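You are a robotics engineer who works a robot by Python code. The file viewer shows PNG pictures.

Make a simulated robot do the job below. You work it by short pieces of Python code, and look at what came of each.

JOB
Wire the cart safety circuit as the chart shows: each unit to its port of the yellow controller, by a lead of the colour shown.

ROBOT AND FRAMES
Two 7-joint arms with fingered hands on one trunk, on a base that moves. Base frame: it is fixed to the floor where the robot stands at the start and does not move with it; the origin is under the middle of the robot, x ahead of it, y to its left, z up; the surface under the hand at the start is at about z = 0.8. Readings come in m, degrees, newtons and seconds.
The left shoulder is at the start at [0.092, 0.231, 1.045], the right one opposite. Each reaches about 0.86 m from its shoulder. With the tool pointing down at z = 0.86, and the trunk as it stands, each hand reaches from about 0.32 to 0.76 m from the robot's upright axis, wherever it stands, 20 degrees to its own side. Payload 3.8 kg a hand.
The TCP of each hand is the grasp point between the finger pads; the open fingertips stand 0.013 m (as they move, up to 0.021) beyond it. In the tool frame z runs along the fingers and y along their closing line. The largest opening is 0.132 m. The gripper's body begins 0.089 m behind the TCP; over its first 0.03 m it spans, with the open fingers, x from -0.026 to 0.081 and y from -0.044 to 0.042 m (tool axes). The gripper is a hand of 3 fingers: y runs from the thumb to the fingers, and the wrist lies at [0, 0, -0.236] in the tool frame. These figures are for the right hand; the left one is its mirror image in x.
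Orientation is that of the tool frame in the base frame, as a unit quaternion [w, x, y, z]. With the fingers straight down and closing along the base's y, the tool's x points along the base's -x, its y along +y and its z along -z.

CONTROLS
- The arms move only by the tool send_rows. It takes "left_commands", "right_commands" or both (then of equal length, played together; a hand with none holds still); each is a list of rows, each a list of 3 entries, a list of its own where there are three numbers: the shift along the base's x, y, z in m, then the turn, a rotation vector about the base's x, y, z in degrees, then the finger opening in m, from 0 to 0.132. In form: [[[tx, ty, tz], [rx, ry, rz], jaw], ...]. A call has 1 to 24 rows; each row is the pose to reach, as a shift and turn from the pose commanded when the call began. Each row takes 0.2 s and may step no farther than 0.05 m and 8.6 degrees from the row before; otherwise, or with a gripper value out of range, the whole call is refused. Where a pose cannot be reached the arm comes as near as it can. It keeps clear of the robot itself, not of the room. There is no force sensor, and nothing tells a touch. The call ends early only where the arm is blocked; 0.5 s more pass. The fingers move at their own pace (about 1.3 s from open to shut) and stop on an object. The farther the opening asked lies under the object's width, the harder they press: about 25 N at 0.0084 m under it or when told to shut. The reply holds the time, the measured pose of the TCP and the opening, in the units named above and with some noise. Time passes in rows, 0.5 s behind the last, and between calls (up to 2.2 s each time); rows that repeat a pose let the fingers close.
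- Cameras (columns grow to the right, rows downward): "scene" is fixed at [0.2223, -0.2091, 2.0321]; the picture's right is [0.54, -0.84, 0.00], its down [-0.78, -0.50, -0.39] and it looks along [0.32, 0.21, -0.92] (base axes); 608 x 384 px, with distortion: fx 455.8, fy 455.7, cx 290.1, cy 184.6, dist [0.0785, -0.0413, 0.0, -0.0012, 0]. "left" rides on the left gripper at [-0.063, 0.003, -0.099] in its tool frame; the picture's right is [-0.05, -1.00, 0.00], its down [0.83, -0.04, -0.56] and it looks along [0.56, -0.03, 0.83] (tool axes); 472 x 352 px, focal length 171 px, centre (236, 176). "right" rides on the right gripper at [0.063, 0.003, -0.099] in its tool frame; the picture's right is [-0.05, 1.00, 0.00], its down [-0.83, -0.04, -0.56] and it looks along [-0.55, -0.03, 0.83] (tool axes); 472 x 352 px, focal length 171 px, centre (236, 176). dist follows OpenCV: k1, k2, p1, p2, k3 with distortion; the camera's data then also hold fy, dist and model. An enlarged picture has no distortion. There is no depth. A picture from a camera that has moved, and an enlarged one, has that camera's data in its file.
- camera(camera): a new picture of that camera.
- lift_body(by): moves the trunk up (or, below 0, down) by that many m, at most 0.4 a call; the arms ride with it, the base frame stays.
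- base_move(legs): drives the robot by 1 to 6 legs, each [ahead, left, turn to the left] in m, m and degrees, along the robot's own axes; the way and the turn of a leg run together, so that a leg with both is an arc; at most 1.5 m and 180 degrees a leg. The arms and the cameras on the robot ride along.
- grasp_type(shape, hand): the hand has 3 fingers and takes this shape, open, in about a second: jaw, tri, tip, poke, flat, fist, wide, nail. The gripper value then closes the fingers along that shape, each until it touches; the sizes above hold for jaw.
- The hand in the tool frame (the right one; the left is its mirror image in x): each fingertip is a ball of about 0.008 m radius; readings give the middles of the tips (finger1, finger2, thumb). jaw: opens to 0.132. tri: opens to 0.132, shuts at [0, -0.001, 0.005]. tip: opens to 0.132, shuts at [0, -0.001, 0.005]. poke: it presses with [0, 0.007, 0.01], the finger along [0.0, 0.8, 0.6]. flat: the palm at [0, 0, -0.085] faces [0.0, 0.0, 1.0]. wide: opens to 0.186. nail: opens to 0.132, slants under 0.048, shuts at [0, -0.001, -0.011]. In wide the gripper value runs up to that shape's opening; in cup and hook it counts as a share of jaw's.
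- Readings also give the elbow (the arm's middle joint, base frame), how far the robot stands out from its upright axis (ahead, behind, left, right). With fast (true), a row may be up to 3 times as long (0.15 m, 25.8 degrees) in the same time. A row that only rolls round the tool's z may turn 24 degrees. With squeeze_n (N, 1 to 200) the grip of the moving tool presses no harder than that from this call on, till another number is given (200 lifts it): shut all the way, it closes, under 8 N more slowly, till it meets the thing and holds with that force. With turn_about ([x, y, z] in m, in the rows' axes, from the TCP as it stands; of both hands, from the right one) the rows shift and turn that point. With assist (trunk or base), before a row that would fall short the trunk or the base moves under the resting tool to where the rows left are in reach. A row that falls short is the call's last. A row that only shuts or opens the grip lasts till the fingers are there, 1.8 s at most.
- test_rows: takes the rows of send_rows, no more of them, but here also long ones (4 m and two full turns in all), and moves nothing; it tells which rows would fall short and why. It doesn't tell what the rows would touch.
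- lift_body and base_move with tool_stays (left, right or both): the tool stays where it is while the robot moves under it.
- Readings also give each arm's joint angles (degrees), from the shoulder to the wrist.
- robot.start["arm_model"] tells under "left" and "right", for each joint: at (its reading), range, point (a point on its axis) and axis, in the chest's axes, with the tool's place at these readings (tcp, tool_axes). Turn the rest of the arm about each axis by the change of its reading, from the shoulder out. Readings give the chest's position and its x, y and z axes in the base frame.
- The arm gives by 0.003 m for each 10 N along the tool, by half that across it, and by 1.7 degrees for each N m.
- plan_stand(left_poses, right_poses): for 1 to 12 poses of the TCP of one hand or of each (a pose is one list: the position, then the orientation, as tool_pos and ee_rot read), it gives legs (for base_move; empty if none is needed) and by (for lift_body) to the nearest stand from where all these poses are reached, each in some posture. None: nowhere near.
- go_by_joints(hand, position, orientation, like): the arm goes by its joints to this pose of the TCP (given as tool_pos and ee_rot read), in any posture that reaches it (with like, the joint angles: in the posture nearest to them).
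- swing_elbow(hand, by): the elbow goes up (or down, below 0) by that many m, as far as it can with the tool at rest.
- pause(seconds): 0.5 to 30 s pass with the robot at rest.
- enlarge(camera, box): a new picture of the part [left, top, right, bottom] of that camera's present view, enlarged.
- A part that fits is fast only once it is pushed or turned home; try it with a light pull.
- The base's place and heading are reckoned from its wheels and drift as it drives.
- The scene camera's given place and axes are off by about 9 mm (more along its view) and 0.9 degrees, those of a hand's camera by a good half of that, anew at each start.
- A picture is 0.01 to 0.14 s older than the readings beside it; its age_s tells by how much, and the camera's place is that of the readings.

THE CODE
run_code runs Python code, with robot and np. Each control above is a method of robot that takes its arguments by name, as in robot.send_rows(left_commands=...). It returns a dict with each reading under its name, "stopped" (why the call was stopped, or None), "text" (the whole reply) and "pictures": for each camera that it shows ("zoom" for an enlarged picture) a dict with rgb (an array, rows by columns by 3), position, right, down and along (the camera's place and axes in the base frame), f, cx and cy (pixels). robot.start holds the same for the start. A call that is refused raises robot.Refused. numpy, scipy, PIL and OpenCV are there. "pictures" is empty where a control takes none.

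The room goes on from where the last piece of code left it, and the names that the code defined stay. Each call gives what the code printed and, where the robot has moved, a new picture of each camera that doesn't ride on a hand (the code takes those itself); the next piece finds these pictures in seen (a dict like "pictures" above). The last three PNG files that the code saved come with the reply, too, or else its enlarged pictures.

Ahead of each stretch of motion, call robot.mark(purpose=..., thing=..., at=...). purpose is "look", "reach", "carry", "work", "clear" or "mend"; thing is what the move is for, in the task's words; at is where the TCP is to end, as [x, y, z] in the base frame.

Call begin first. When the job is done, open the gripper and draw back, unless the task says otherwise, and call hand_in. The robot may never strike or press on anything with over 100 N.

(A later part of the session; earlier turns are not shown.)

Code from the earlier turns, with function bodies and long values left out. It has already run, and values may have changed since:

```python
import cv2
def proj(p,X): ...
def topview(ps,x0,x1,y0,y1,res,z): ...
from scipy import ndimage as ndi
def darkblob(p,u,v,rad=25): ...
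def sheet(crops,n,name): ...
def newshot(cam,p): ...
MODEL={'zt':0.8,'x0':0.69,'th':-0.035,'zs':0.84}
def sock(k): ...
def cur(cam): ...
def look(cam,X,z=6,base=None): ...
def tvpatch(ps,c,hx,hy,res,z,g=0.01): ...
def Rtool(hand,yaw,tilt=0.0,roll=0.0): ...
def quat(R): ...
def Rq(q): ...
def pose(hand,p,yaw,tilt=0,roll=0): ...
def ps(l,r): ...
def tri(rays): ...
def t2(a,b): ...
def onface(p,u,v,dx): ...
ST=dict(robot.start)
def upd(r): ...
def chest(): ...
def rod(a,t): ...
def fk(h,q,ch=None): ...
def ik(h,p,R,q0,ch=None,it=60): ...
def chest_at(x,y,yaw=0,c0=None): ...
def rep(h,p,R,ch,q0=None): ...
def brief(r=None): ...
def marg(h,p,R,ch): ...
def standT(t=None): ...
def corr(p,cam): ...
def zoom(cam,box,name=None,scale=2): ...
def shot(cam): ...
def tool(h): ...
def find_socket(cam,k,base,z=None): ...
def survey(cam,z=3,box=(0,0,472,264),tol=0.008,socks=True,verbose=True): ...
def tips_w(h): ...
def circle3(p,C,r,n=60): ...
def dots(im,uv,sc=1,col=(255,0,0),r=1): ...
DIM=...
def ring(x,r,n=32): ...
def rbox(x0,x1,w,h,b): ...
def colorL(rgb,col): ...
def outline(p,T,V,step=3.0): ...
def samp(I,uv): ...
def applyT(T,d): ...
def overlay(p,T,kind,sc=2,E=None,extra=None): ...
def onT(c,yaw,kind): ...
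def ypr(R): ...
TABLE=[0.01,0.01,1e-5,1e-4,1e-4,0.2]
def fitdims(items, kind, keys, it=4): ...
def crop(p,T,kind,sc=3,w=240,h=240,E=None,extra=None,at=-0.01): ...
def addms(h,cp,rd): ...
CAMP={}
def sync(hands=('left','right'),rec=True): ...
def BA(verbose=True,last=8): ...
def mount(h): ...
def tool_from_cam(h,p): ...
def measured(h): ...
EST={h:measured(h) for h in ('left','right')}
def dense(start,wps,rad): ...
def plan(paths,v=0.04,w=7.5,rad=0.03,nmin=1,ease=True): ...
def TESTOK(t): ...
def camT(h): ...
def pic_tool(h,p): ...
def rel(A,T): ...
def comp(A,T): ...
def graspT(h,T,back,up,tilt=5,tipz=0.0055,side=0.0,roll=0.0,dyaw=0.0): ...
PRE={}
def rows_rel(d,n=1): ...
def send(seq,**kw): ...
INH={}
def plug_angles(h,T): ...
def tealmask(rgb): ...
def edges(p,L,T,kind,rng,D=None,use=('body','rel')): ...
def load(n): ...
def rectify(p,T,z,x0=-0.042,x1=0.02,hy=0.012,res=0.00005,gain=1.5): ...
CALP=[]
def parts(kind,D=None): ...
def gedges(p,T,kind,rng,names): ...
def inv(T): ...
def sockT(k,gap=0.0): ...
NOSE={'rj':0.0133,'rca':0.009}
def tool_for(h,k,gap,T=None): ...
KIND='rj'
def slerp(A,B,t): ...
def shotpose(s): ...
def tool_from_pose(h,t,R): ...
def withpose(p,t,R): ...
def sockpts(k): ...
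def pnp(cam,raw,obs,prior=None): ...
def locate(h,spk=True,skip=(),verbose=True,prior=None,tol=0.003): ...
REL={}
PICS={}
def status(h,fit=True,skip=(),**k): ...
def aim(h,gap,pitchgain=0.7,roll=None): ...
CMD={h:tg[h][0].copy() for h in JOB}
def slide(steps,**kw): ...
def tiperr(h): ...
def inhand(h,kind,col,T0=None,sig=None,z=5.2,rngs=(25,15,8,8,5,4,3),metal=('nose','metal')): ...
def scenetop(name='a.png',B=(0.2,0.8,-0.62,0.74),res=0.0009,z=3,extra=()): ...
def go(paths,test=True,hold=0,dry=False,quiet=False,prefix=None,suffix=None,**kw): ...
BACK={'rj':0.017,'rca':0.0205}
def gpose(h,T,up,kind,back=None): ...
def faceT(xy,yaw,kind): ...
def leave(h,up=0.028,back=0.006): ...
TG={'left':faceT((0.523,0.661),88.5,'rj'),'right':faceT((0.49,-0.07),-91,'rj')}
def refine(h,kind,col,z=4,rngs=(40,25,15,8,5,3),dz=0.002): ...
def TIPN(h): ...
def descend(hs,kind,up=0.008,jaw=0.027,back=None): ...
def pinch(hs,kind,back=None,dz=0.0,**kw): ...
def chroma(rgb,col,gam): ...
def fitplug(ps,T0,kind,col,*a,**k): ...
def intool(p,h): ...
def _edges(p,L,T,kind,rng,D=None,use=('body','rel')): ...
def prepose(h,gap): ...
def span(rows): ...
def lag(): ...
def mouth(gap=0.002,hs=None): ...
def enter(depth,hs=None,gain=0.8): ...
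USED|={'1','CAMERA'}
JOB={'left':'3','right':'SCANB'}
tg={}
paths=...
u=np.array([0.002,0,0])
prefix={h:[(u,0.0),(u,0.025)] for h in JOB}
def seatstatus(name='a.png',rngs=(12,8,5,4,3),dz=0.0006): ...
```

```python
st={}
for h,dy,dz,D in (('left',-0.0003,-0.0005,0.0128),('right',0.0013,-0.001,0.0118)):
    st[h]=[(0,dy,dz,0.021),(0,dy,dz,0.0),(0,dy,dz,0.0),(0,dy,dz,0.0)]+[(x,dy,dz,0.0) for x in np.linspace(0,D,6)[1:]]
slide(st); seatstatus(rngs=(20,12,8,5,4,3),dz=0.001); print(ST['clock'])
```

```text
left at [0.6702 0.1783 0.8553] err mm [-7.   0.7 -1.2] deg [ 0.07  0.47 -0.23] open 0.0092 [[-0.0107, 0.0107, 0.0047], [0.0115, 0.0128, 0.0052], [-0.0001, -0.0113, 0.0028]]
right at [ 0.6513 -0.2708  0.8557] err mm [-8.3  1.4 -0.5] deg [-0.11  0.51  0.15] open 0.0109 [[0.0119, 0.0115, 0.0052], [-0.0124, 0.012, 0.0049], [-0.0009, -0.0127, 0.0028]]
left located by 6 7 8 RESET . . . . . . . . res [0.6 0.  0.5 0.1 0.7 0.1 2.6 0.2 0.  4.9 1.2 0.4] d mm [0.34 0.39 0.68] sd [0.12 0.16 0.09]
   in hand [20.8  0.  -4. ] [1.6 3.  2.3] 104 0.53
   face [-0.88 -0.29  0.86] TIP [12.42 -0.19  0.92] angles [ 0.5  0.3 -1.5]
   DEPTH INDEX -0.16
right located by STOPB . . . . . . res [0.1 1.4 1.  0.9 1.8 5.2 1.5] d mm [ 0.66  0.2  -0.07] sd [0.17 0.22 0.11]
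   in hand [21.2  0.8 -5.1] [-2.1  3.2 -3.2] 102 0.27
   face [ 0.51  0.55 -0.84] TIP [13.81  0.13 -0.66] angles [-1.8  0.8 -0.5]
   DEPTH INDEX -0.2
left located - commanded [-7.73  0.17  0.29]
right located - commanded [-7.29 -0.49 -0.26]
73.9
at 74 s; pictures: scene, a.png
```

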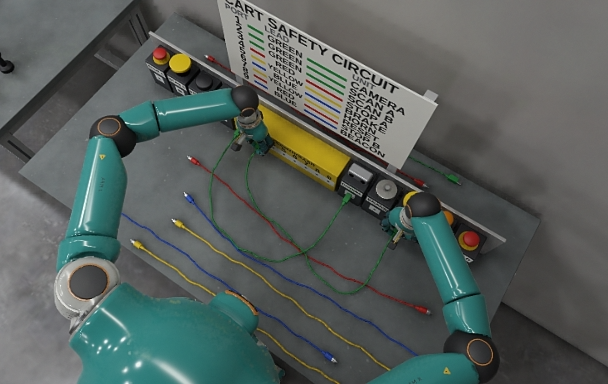

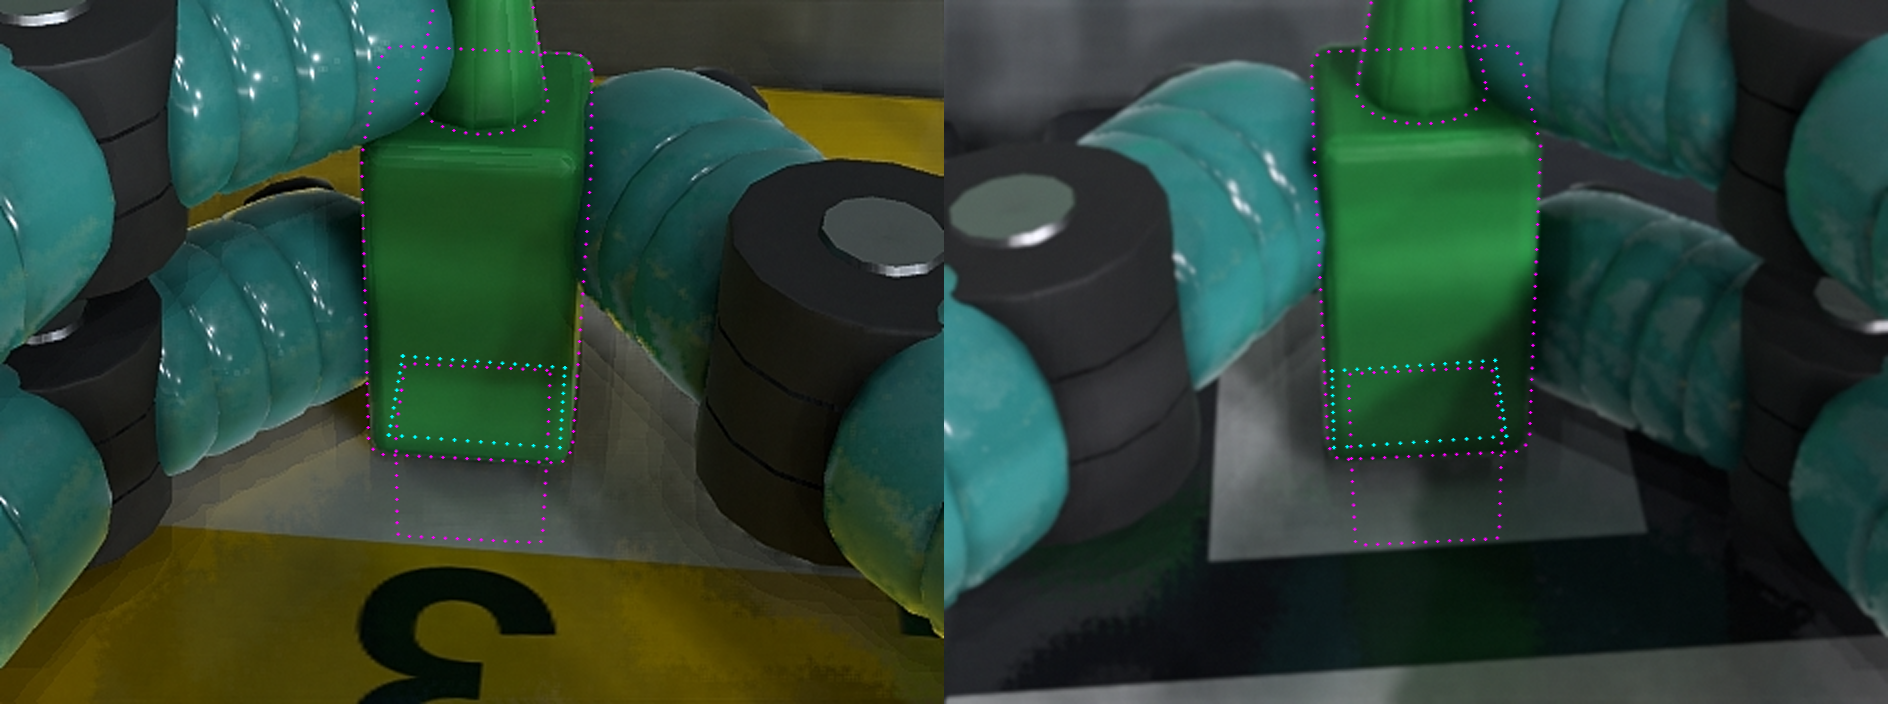

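```python
slide({'left':[(0.001,0,0.0005),(0.0018,0,0.0008)],'right':[(0.0007,0,0.0005),(0.0012,0,0.0008)]}); seatstatus(); print(ST['clock'])
```

```text
left at [0.6709 0.1783 0.8556] err mm [-1.1  0.8 -1.7] deg [ 0.17  0.32 -0.2 ] open 0.0092 [[-0.0107, 0.0107, 0.0047], [0.0118, 0.013, 0.0065], [-0.0001, -0.0113, 0.0028]]
right at [ 0.6515 -0.2707  0.8559] err mm [-1.6 -0.  -0.6] deg [-0.08  0.13  0.03] open 0.0109 [[0.0119, 0.0115, 0.0052], [-0.0124, 0.012, 0.0049], [-0.0009, -0.0127, 0.0028]]
left located by 6 7 8 RESET . . . . . . . . res [0.8 0.2 0.5 0.3 0.4 2.2 0.6 0.5 0.5 0.3 0.9 4.6] d mm [-0.36  0.88  0.75] sd [0.12 0.16 0.09]
   in hand [20.7 -0.2 -4.1] [1.2 3.  3.8] 106 0.28
   face [-0.76 -0.19  0.95] TIP [12.54 -0.22  0.94] angles [-0.1 -0.   0.1]
   DEPTH INDEX 0.05
right located by STOPB . . . . . . res [0.1 1.2 1.  0.4 2.1 1.8 4.6] d mm [-0.06  0.92  0.41] sd [0.17 0.22 0.11]
   in hand [21.3  0.8 -5.4] [-1.9  3.2 -4.4] 101 0.28
   face [ 0.68  0.4  -0.6 ] TIP [13.97  0.05 -0.45] angles [-1.5  0.7 -1.7]
   DEPTH INDEX 0.16
left located - commanded [-9.2   0.51 -0.24]
right located - commanded [-8.42 -0.66 -0.41]
74.5
at 74 s; pictures: scene, a.png
```

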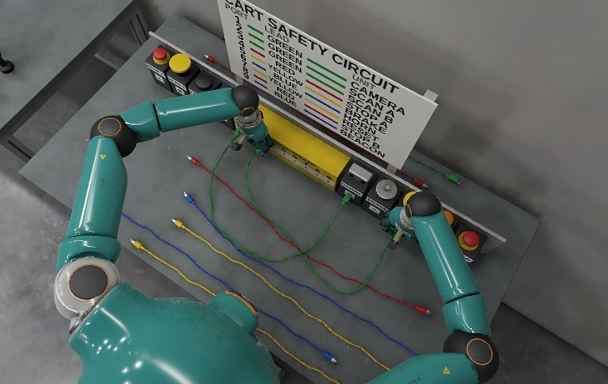

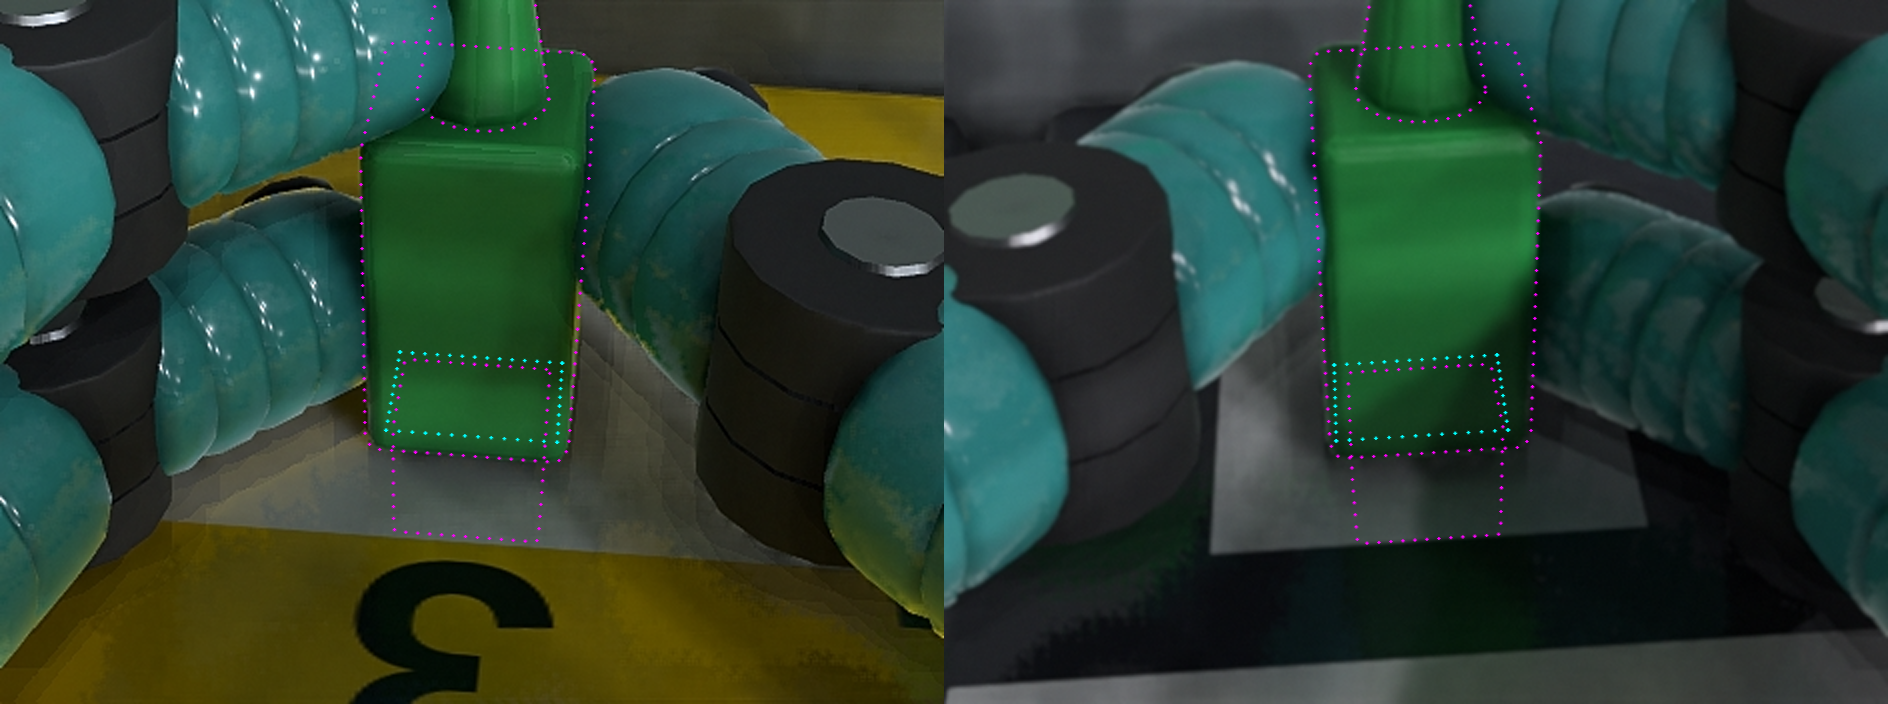

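```python
robot.mark(purpose='work',thing='light pull on the green plugs',at=(EST['left'][0]+[-0.001,0,0]).tolist())
slide({'left':[(-0.006,0,0),(-0.01,0,0),(-0.0112,0,0)],'right':[(-0.006,0,0),(-0.0102,0,0),(-0.0116,0,0)]}); seatstatus()
def findplug(p,col,kind,approx,half=0.05,yaw0=None):
    res=0.0004; z=MODEL['zt']+0.0075; ps=p if isinstance(p,list) else [p]
    tv=topview(ps,approx[0]-half,approx[0]+half,approx[1]-half,approx[1]+half,res,z); m=(colorL(tv,col)>0.22)&~tealmask(tv)
    o=ndi.distance_transform_edt(m); core=o>0.0052/res
    if not core.any(): return None
    lab,n=ndi.label(core); cs=np.array(ndi.center_of_mass(core,lab,range(1,n+1))); c=cs[np.argmin(np.linalg.norm(cs-half/res,axis=1))]
    rr,cc=np.nonzero(m); d=np.hypot(rr-c[0],cc-c[1])*res; L=DIM[kind]['L']-(DIM[kind].get('ml',0)); sel=(d>L/2+0.005)&(d<L/2+0.014)
    v=np.array([-(rr[sel]-c[0]).mean(),-(cc[sel]-c[1]).mean()]); yaw=np.degrees(np.arctan2(-v[1],-v[0])) if yaw0 is None else yaw0
    ctr=np.array([approx[0]+half-c[0]*res,approx[1]+half-c[1]*res]); ax=np.array([np.cos(np.radians(yaw)),np.sin(np.radians(yaw))])
    T0=faceT(ctr+ax*(DIM[kind]['L']-L/2),yaw,kind); T,i=fitplug(ps[:1] if len(ps)==1 else [min(ps,key=lambda q:np.linalg.norm(proj(q,T0[0])[0]-np.array(q['rgb'].shape[1::-1])/2))],T0,kind,col,TABLE,rngs=(10,6,4,3))
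    print('found',col,T[0],'yaw %.1f'%ypr(T[1])[0],i['n'],round(i['med'],2)); return T
NX={h:findplug(look('scene',np.r_[a,0.8]),'R','rca',a) for h,a in (('left',(0.553,0.33)),('right',(0.518,-0.425)))}
T_=scenetop('b.png')
```

```text
left at [0.671  0.1782 0.856 ] err mm [11.6 -0.2 -0.7] deg [-0.02 -0.76  0.09] open 0.0091 [[-0.013, 0.0099, 0.0042], [0.0118, 0.013, 0.0065], [-0.0001, -0.0113, 0.0028]]
right at [ 0.6508 -0.27    0.8567] err mm [10.4  0.2  0.4] deg [ 0.08 -0.77 -0.16] open 0.0103 [[0.0127, 0.0107, 0.0054], [-0.0124, 0.012, 0.0049], [-0.0009, -0.0127, 0.0028]]
left located by 6 7 8 RESET . . . . . . . res [0.5 0.  0.4 0.1 0.2 0.2 1.1 2.  0.1 1.3 1.4] d mm [-2.    1.36  0.31] sd [0.12 0.16 0.1 ]
   in hand [21.6 -0.2 -4.5] [1.2 3.1 4.5] 104 0.4
   face [-0.59 -0.13  0.97] TIP [12.71 -0.12  1.13] angles [0.  0.7 0.7]
   DEPTH INDEX 0.23
right located by STOPB . . . . . . res [0.2 0.7 0.7 1.  3.3 4.8 0.8] d mm [ 1.   -0.85 -0.45] sd [0.17 0.22 0.11]
   in hand [21.4  1.1 -4.9] [-1.3  3.2 -3.3] 102 0.26
   face [-0.13  0.64  0.54] TIP [13.16  0.37  0.88] angles [-1.2  1.4 -0.5]
   DEPTH INDEX 0.33
left located - commanded [1.22 0.61 0.01]
right located - commanded [ 2.24 -0.68 -0.13]
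found R [0.5531 0.3429 0.8061] yaw 85.8 46 0.17
found R [ 0.5197 -0.4398  0.8061] yaw -79.5 56 0.12
at 75 s; pictures: scene, a.png, b.png
```

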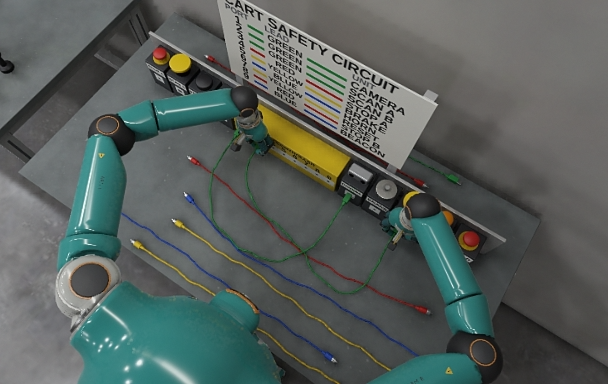

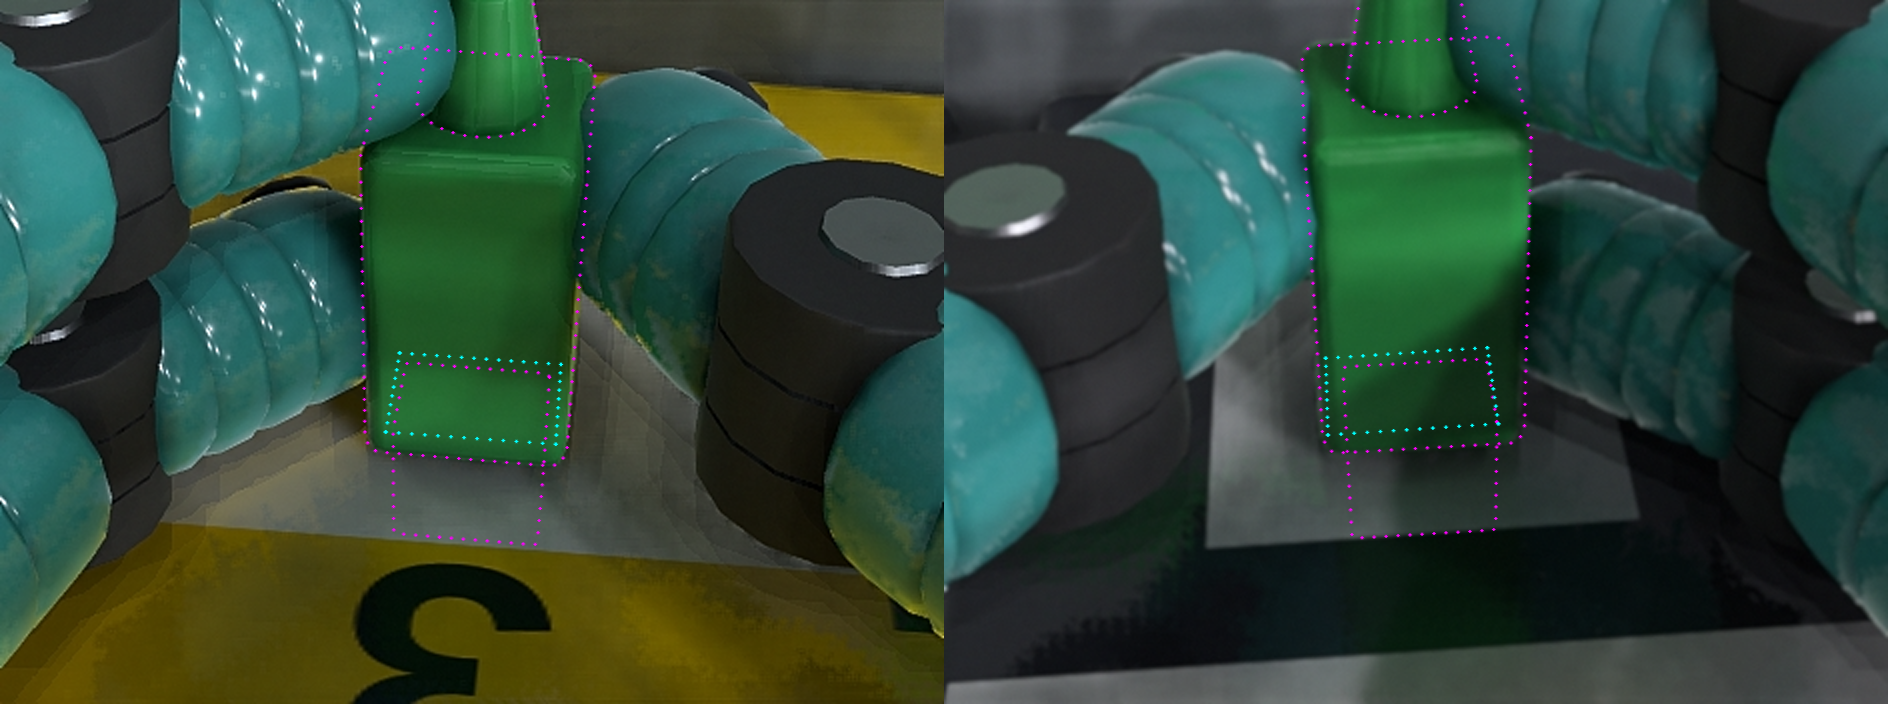

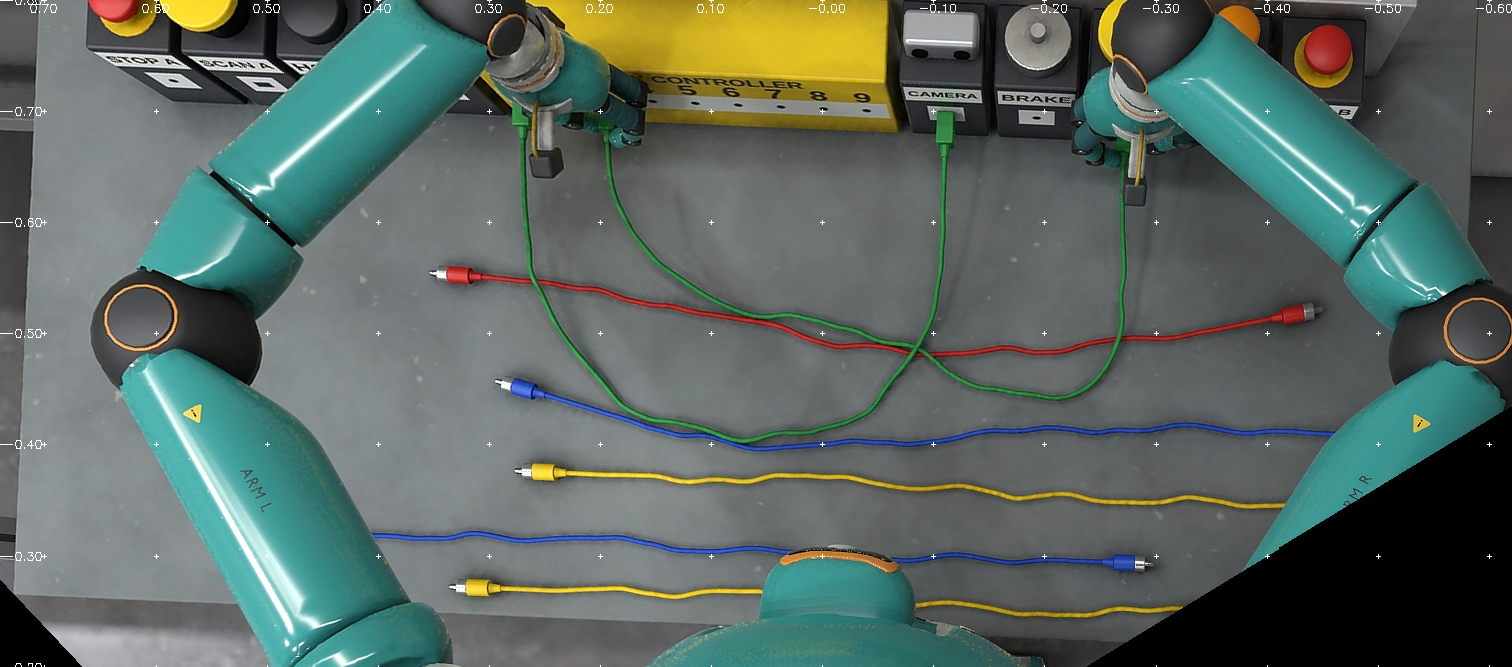

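```python
BACK['rca']=0.020; BACK['rj']=0.0195
def to_next(NX,kind,via=None,unload=0.0025,jaw=0.025,dry=False):
    P={}
    for h in NX:
        g=gpose(h,NX[h],0.032,kind); A=EST[h]; v=(via or {}).get(h)
        if v is None: v=(A[0]+g[0])/2; v[0]=min(v[0],A[0][0]-0.07); v[2]=0.90
        P[h]=[(A[0]+[-0.007,0,0.028],A[1],jaw+0.001),(np.array(v),slerp(A[1],g[1],0.45),0.027),(g[0]+[0.003,0,0.022],slerp(A[1],g[1],0.96),0.027),(g[0],g[1],0.027)]
    u=np.array([unload,0,0]); r=go(P,prefix={h:[(u,0.0),(u,jaw)] for h in NX},v=0.04,rad=0.02,dry=dry)
    if not dry: TG.update(NX)
    return r
KIND,COL='rca','R'
robot.mark(purpose='reach',thing='let go; both plugs of the red lead',at=gpose('left',NX['left'],0.009,KIND)[0].tolist())
to_next(NX,KIND); brief()
sheet([refine(h,KIND,COL) for h in NX],2,'a.png')
sheet([cv2.resize(look('scene',sock(k)-[0.02,0,0])['rgb'],None,fx=1.5,fy=1.5,interpolation=cv2.INTER_CUBIC) for k in ('2','BRAKE')],2,'b.png')
```

```text
left 17 rows; at [0.5526 0.3223 0.8351] err mm [ 1.1 -0.4 -1. ] deg [ 0.22 -0.1   0.34] open 0.0268
right 17 rows; at [ 0.516  -0.4207  0.8357] err mm [ 0.1 -0.9 -0.3] deg [ 0.06 -0.    0.05] open 0.0273
left [0.5523 0.3226 0.8359] open 0.0268 q [ 80  84 -78 105  86 -71  38] elbow [0.31 0.47 1.17]
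right [ 0.5163 -0.4203  0.8352] open 0.0273 q [ 73  89 -72 114  84 -71  34] elbow [ 0.28 -0.58  1.17]
base [0.0925, -0.054, -0.1] chest [0.1055, -0.0493, 1.1494] [0.9596, 0.0007, -0.2814] trunk [-0.445, 0.036] t 79.6 stopped None
left plug [0.5529 0.3429 0.8047] yaw 85.6 159 0.34 tips in plug frame mm [[-32.1, -22.9, 24.0], [-8.1, -22.6, 24.7], [-20.7, 21.1, 24.5]]
right plug [ 0.5205 -0.4414  0.8056] yaw -79.5 159 0.43 tips in plug frame mm [[-32.5, 21.3, 25.1], [-8.5, 21.3, 25.7], [-20.6, -23.0, 25.6]]
at 80 s; pictures: scene, a.png, b.png
```

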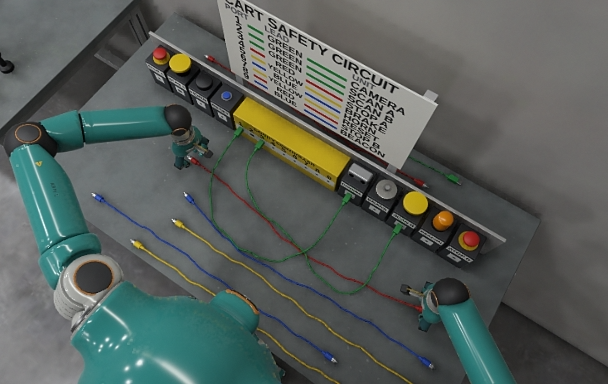

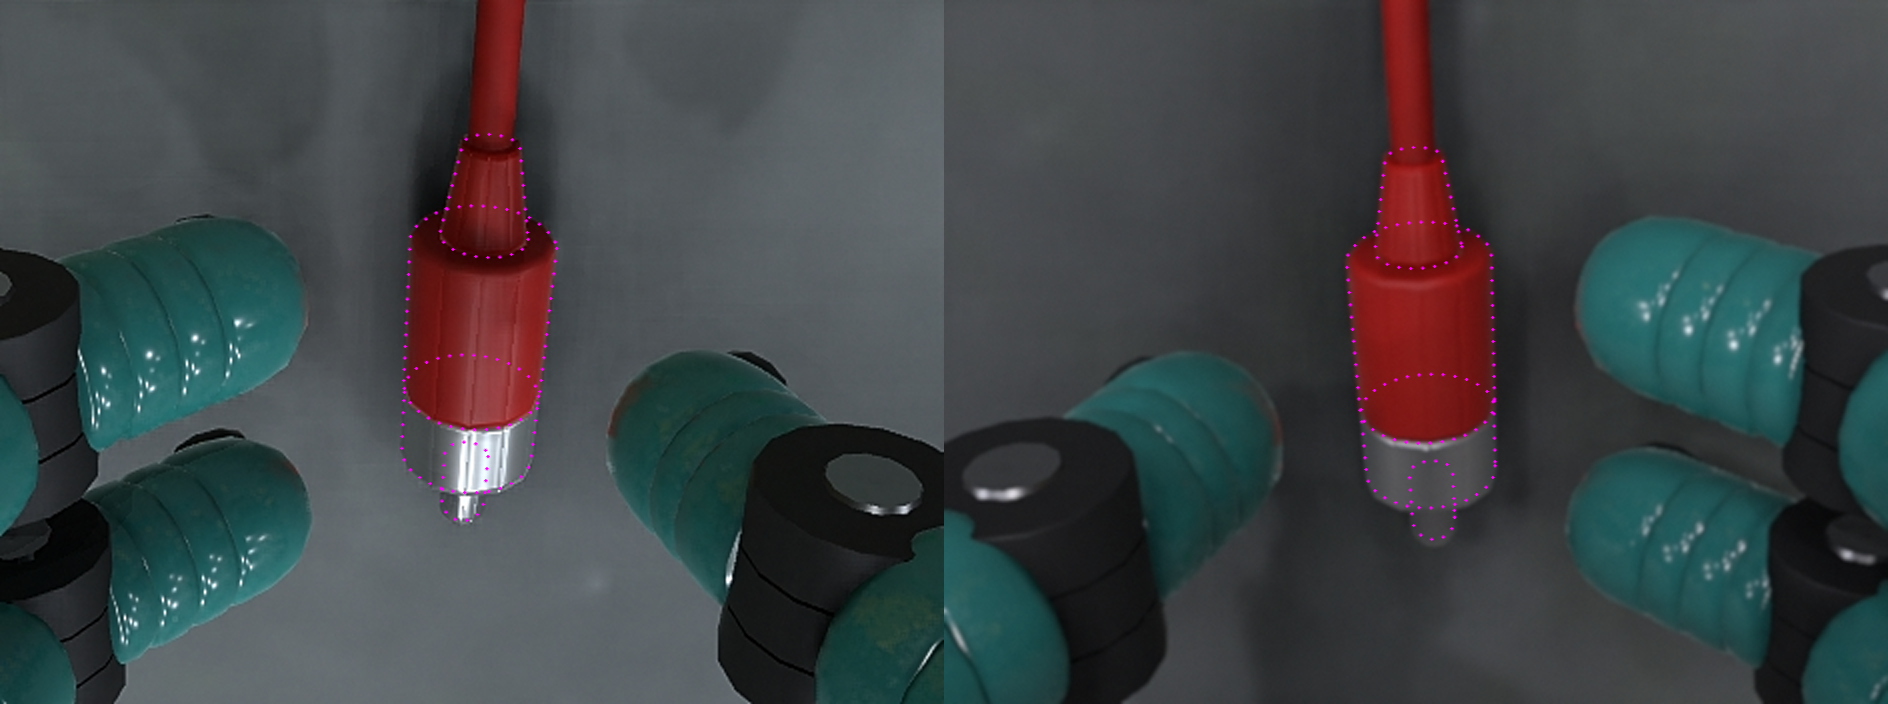

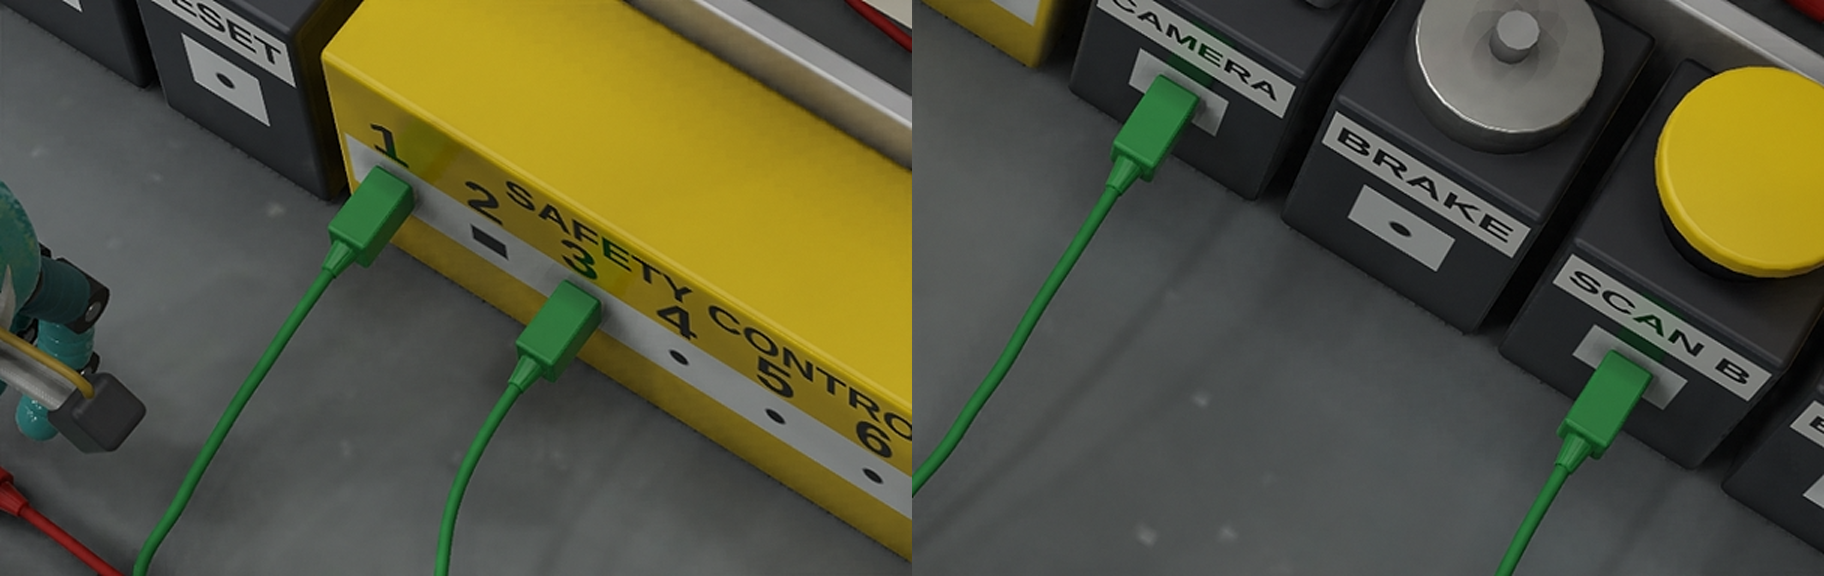

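```python
descend(['left','right'],KIND,up=0.0095)
ims=[refine(h,KIND,COL,z=5.2) for h in NX]
ims2=[]
for h in NX:
    base=corr(CAMP[h],h); p=look(h,TG[h][0]-TG[h][1][:,0]*0.012,5.2,base); CALP.append((intool(p['raw'],h),PRE[h]))
    T2,i=fitplug([p],TG[h],KIND,COL,[0.004,0.004,0.004,1e-4,0.1,0.2],rngs=(8,5,4,3),metal=('nose','metal')); print(' free',T2[0],ypr(T2[1]),i['med'],i['sd'])
    ims2.append(cv2.resize(rectify(p,TG[h],0.0,x0=-0.042,x1=0.016,hy=0.011,gain=1.3 if h=='left' else 2),None,fx=0.81,fy=0.81))
sheet(ims,2,'a.png'); sheet(ims2,1,'b.png'); print(ST['left_fingertips'],ST['right_fingertips'])
```

```text
left 4 rows; at [0.5516 0.3224 0.8149] err mm [ 0.4 -0.3  2.6] deg [ 0.24 -0.07 -0.01] open 0.0271
right 4 rows; at [ 0.5169 -0.4202  0.8148] err mm [0.2 1.2 1.6] deg [0.02 0.04 0.05] open 0.0279
left plug [0.5543 0.343  0.8058] yaw 85.8 222 0.49 tips in plug frame mm [[-31.9, -20.9, 4.3], [-7.9, -21.0, 5.1], [-19.8, 23.2, 4.9]]
right plug [ 0.5207 -0.4409  0.8056] yaw -79.6 214 0.47 tips in plug frame mm [[-32.1, 21.7, 4.0], [-8.1, 21.8, 4.7], [-20.0, -23.2, 4.6]]
 free [0.5543 0.3431 0.8063] [85.8433  2.36   -0.0007] 0.3966989350512482 [0.0002 0.     0.0002 0.0001 0.0066 0.0022]
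 free [ 0.5208 -0.4411  0.8066] [-79.4603   4.4573  -0.005 ] 0.42725584239073355 [0.0002 0.     0.0002 0.0001 0.0096 0.0021]
[[-0.0128, 0.0217, 0.0051], [0.0121, 0.022, 0.0045], [-0.0003, -0.022, 0.005]] [[0.0116, 0.0218, 0.0049], [-0.0121, 0.0212, 0.0039], [-0.0002, -0.0221, 0.0042]]
at 81 s; pictures: scene, a.png, b.png
```

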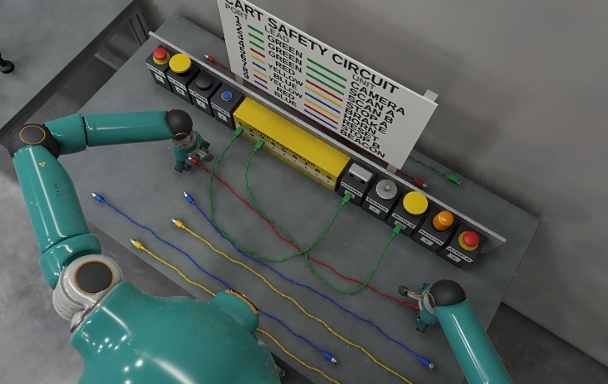

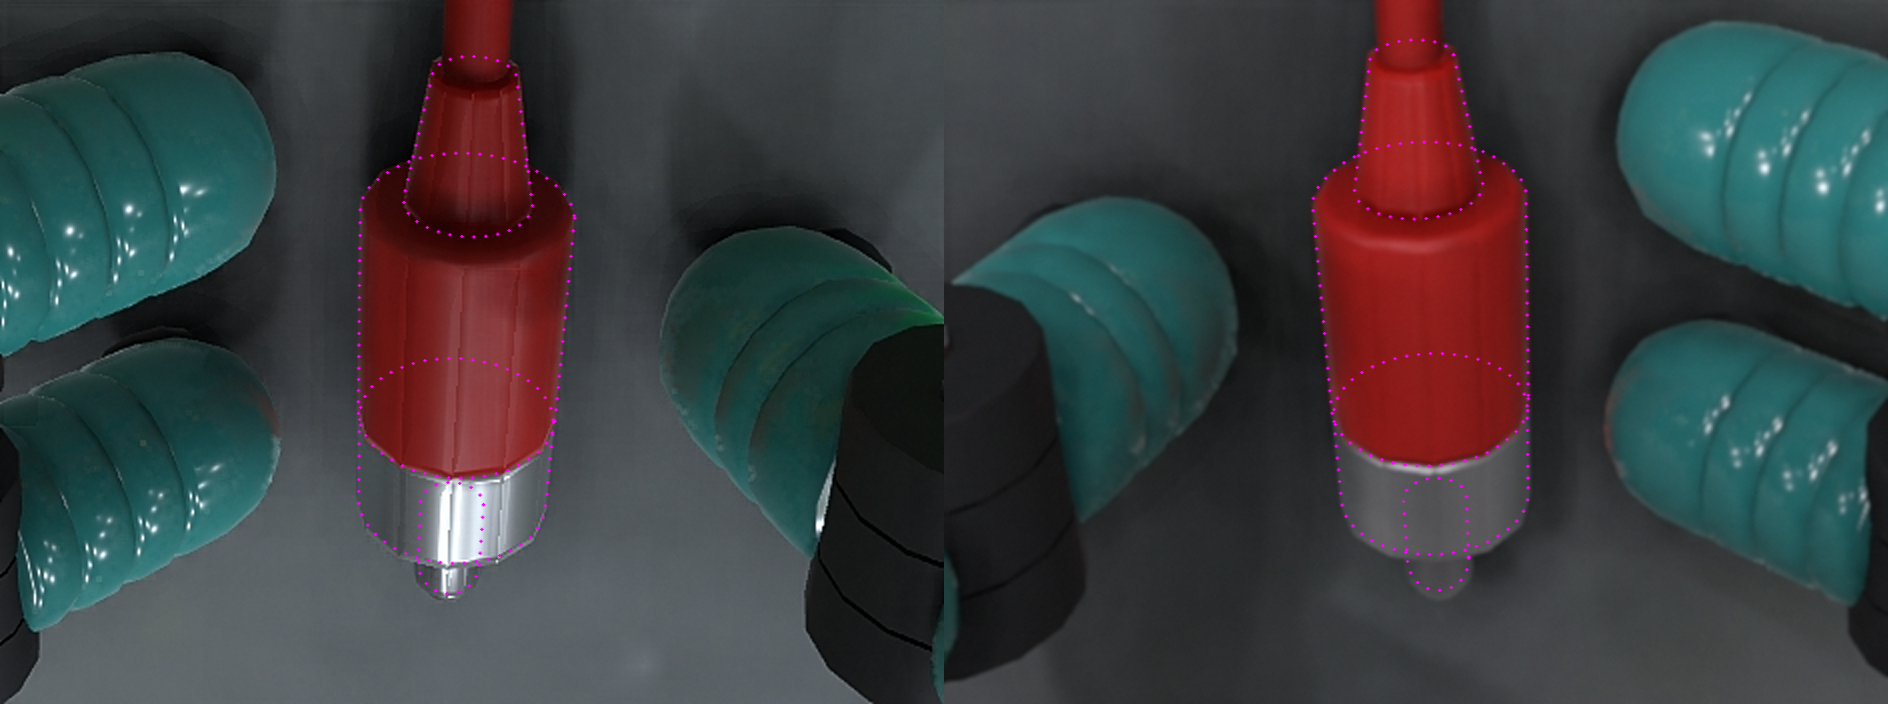

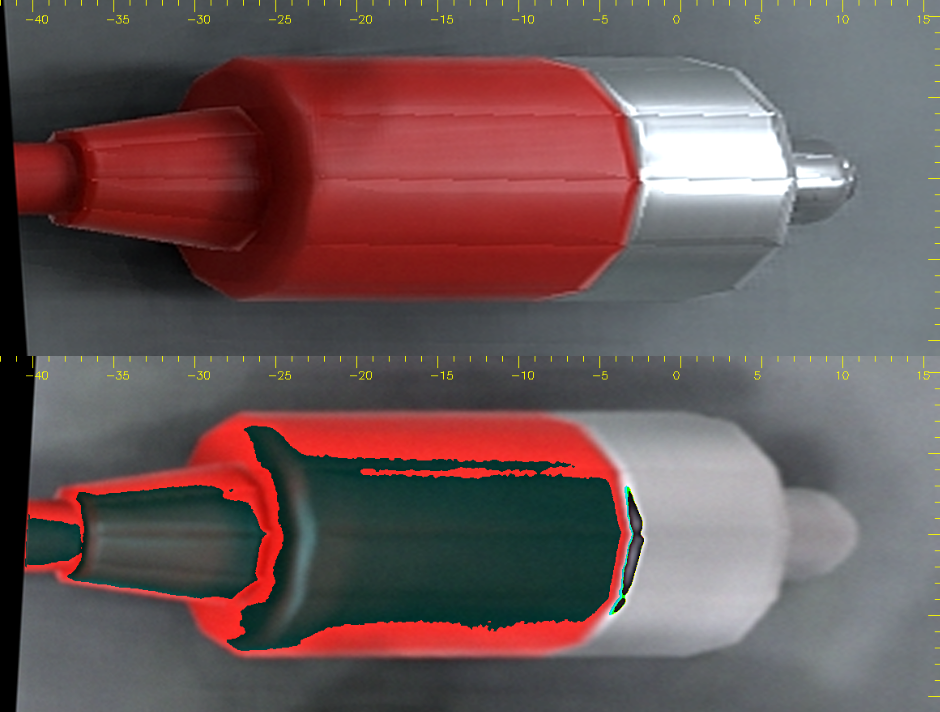

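```python
DIM['rca'].update(pl=0.0098,pw=0.0054); NOSE['rca']=0.0098
for p,T in CALP[-2:]:
    T1,i1=fitplug([p],T,KIND,COL,[0.004,0.004,0.004,1e-4,1e-4,0.2],rngs=(8,5,4,3),metal=('nose','metal'))
    T2,i=fitplug([p],T,KIND,COL,[0.004,0.004,0.004,1e-4,0.1,0.2],rngs=(8,5,4,3),metal=('nose','metal')); print(np.round((T1[0]-T[0])*1e3,2),np.round((T2[0]-T[0])*1e3,2),ypr(T[1].T@T2[1]),i1['med'],i['med'])
ims=pinch(['left','right'],KIND,dz={'left':0.0005,'right':0.0}); sheet(ims,2,'a.png')
```

```text
[-0.05  0.03 -0.07] [-0.    0.03 -0.05] [-0.0782  0.1939  0.0001] 0.4682476664616444 0.4460641880420402
[-0.1   0.02  0.16] [-0.39  0.05 -1.09] [ 0.1033  5.571  -0.005 ] 0.4970629504989026 0.34856444672155856
left correction [ 0.  -0.   0.5]
right correction [ 0. -0.  0.]
left at [0.551  0.3239 0.8156] err mm [-1.1  1.  -0.6] deg [-0.44 -0.05  0.  ] open 0.0159 [[-0.0112, 0.012, 0.0032], [0.0114, 0.0126, 0.0039], [0.0007, -0.013, 0.0021]]
right at [ 0.5167 -0.4207  0.8143] err mm [ 0.1  0.2 -0.8] deg [-0.04 -0.17  0.08] open 0.0151 [[0.0113, 0.0115, 0.0047], [-0.0121, 0.012, 0.0038], [-0.0005, -0.0115, 0.0012]]
left in hand [20.7  2.2 -8.3] [7.8 1.8 1.4] 121 0.41 tips [[-33.1, -9.6, 5.4], [-10.8, -13.3, 6.1], [-18.0, 13.6, 6.5]]
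right in hand [21.6 -1.2 -7.1] [-6.9  8.7 -0.9] 123 0.43 tips [[-33.1, 8.7, 6.6], [-9.9, 12.0, 6.1], [-18.5, -12.8, 8.6]]
at 82 s; pictures: scene, a.png
```

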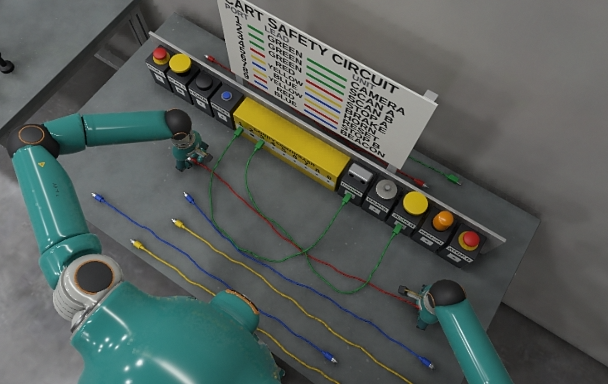

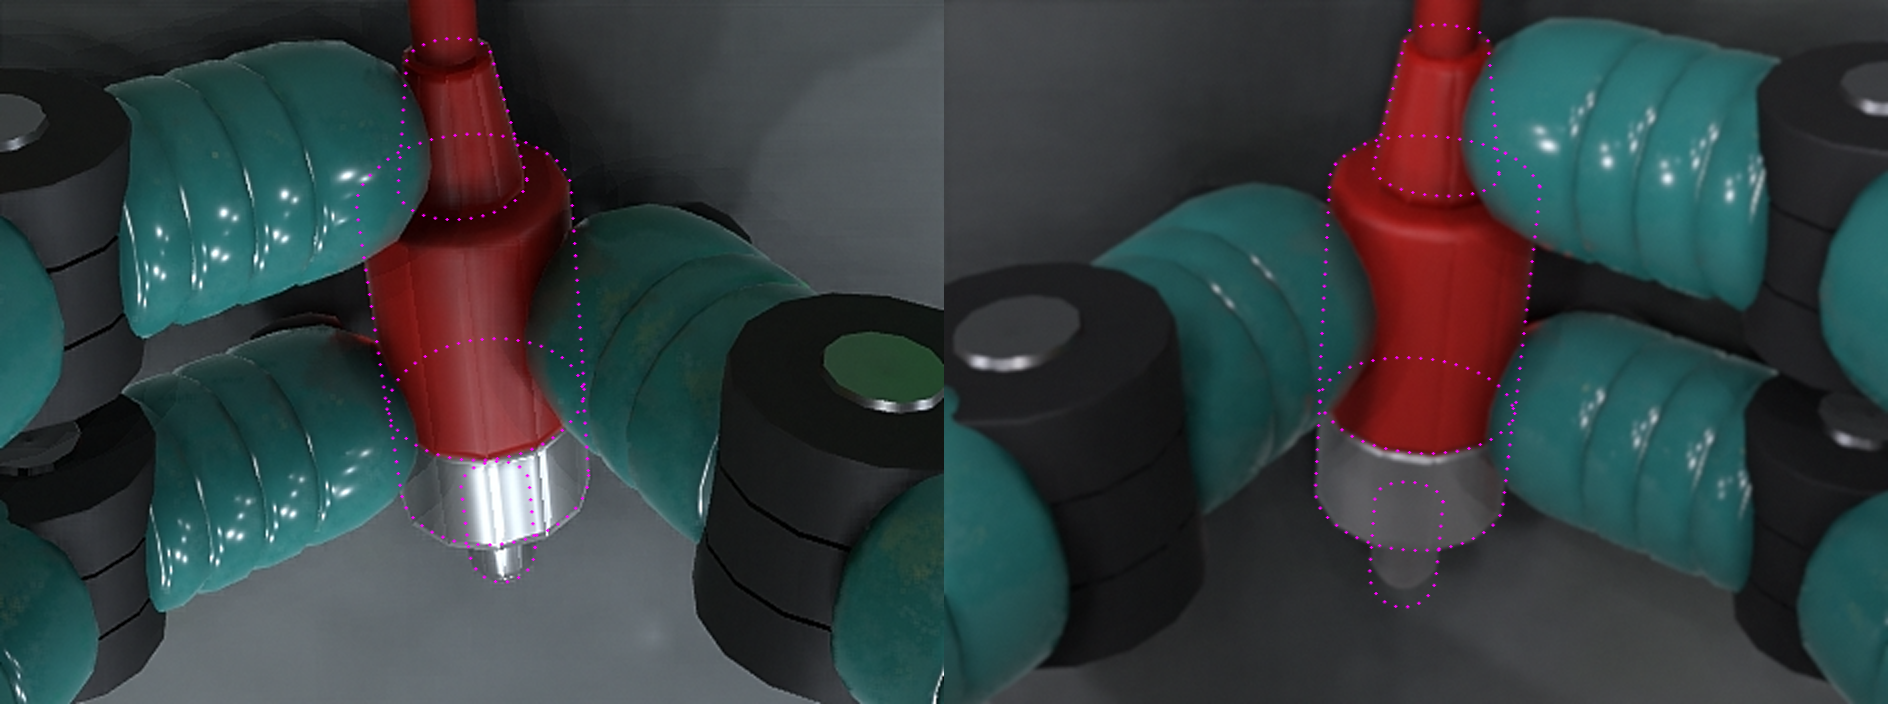

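```python
JOB={'left':'8','right':'STOPB'}
robot.mark(purpose='carry',thing='red lead to port 8 and STOP B',at=(sock('8')-[0.04,0,-0.008]).tolist())
for h in JOB: EST[h]=(CMD[h].copy(),EST[h][1])
go({'left':[(EST['left'][0]+[0,-0.008,0.032],EST['left'][1],0)],'right':[(EST['right'][0]+[0,0.003,0.032],EST['right'][1],0)]},v=0.015,test=False)
def check(hs,name='a.png',**k):
    ims=[]
    for h in hs:
        T,i,p=inhand(h,KIND,COL,**k); INH[h]=T; PICS[h]=p
        print(h,'in hand',np.round(plug_angles(h,T)[1]*1e3,1),np.round(plug_angles(h,T)[0],1),i['n'],round(i['med'],2),'open',ST[h+'_opening'],'tips',np.round((np.array(ST[h+'_fingertips'])-T[0])@T[1]*1e3,1).tolist()); ims.append(overlay(p,T,KIND,2,i['E'][0]))
    sheet(ims,len(ims),name)
check(JOB)
```

```text
left 5 rows; at [0.5523 0.3141 0.8476] err mm [ 1.1 -0.6  2.8] deg [-0.35 -0.02  0.03] open 0.0158
right 5 rows; at [ 0.518  -0.4185  0.8447] err mm [ 1.3 -0.1 -0.5] deg [-0.04 -0.2   0.09] open 0.0134
left in hand [22.3  2.3 -9.6] [8.  2.9 1.4] 128 0.44 open 0.0158 tips [[-34.5, -9.4, 7.4], [-12.2, -13.2, 7.7], [-19.3, 13.7, 8.2]]
right in hand [22.1 -0.9 -8. ] [-6.5  9.4 -0.9] 125 0.27 open 0.0134 tips [[-33.9, 8.3, 9.5], [-10.1, 11.6, 7.2], [-19.3, -13.5, 9.0]]
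at 84 s; pictures: scene, a.png
```

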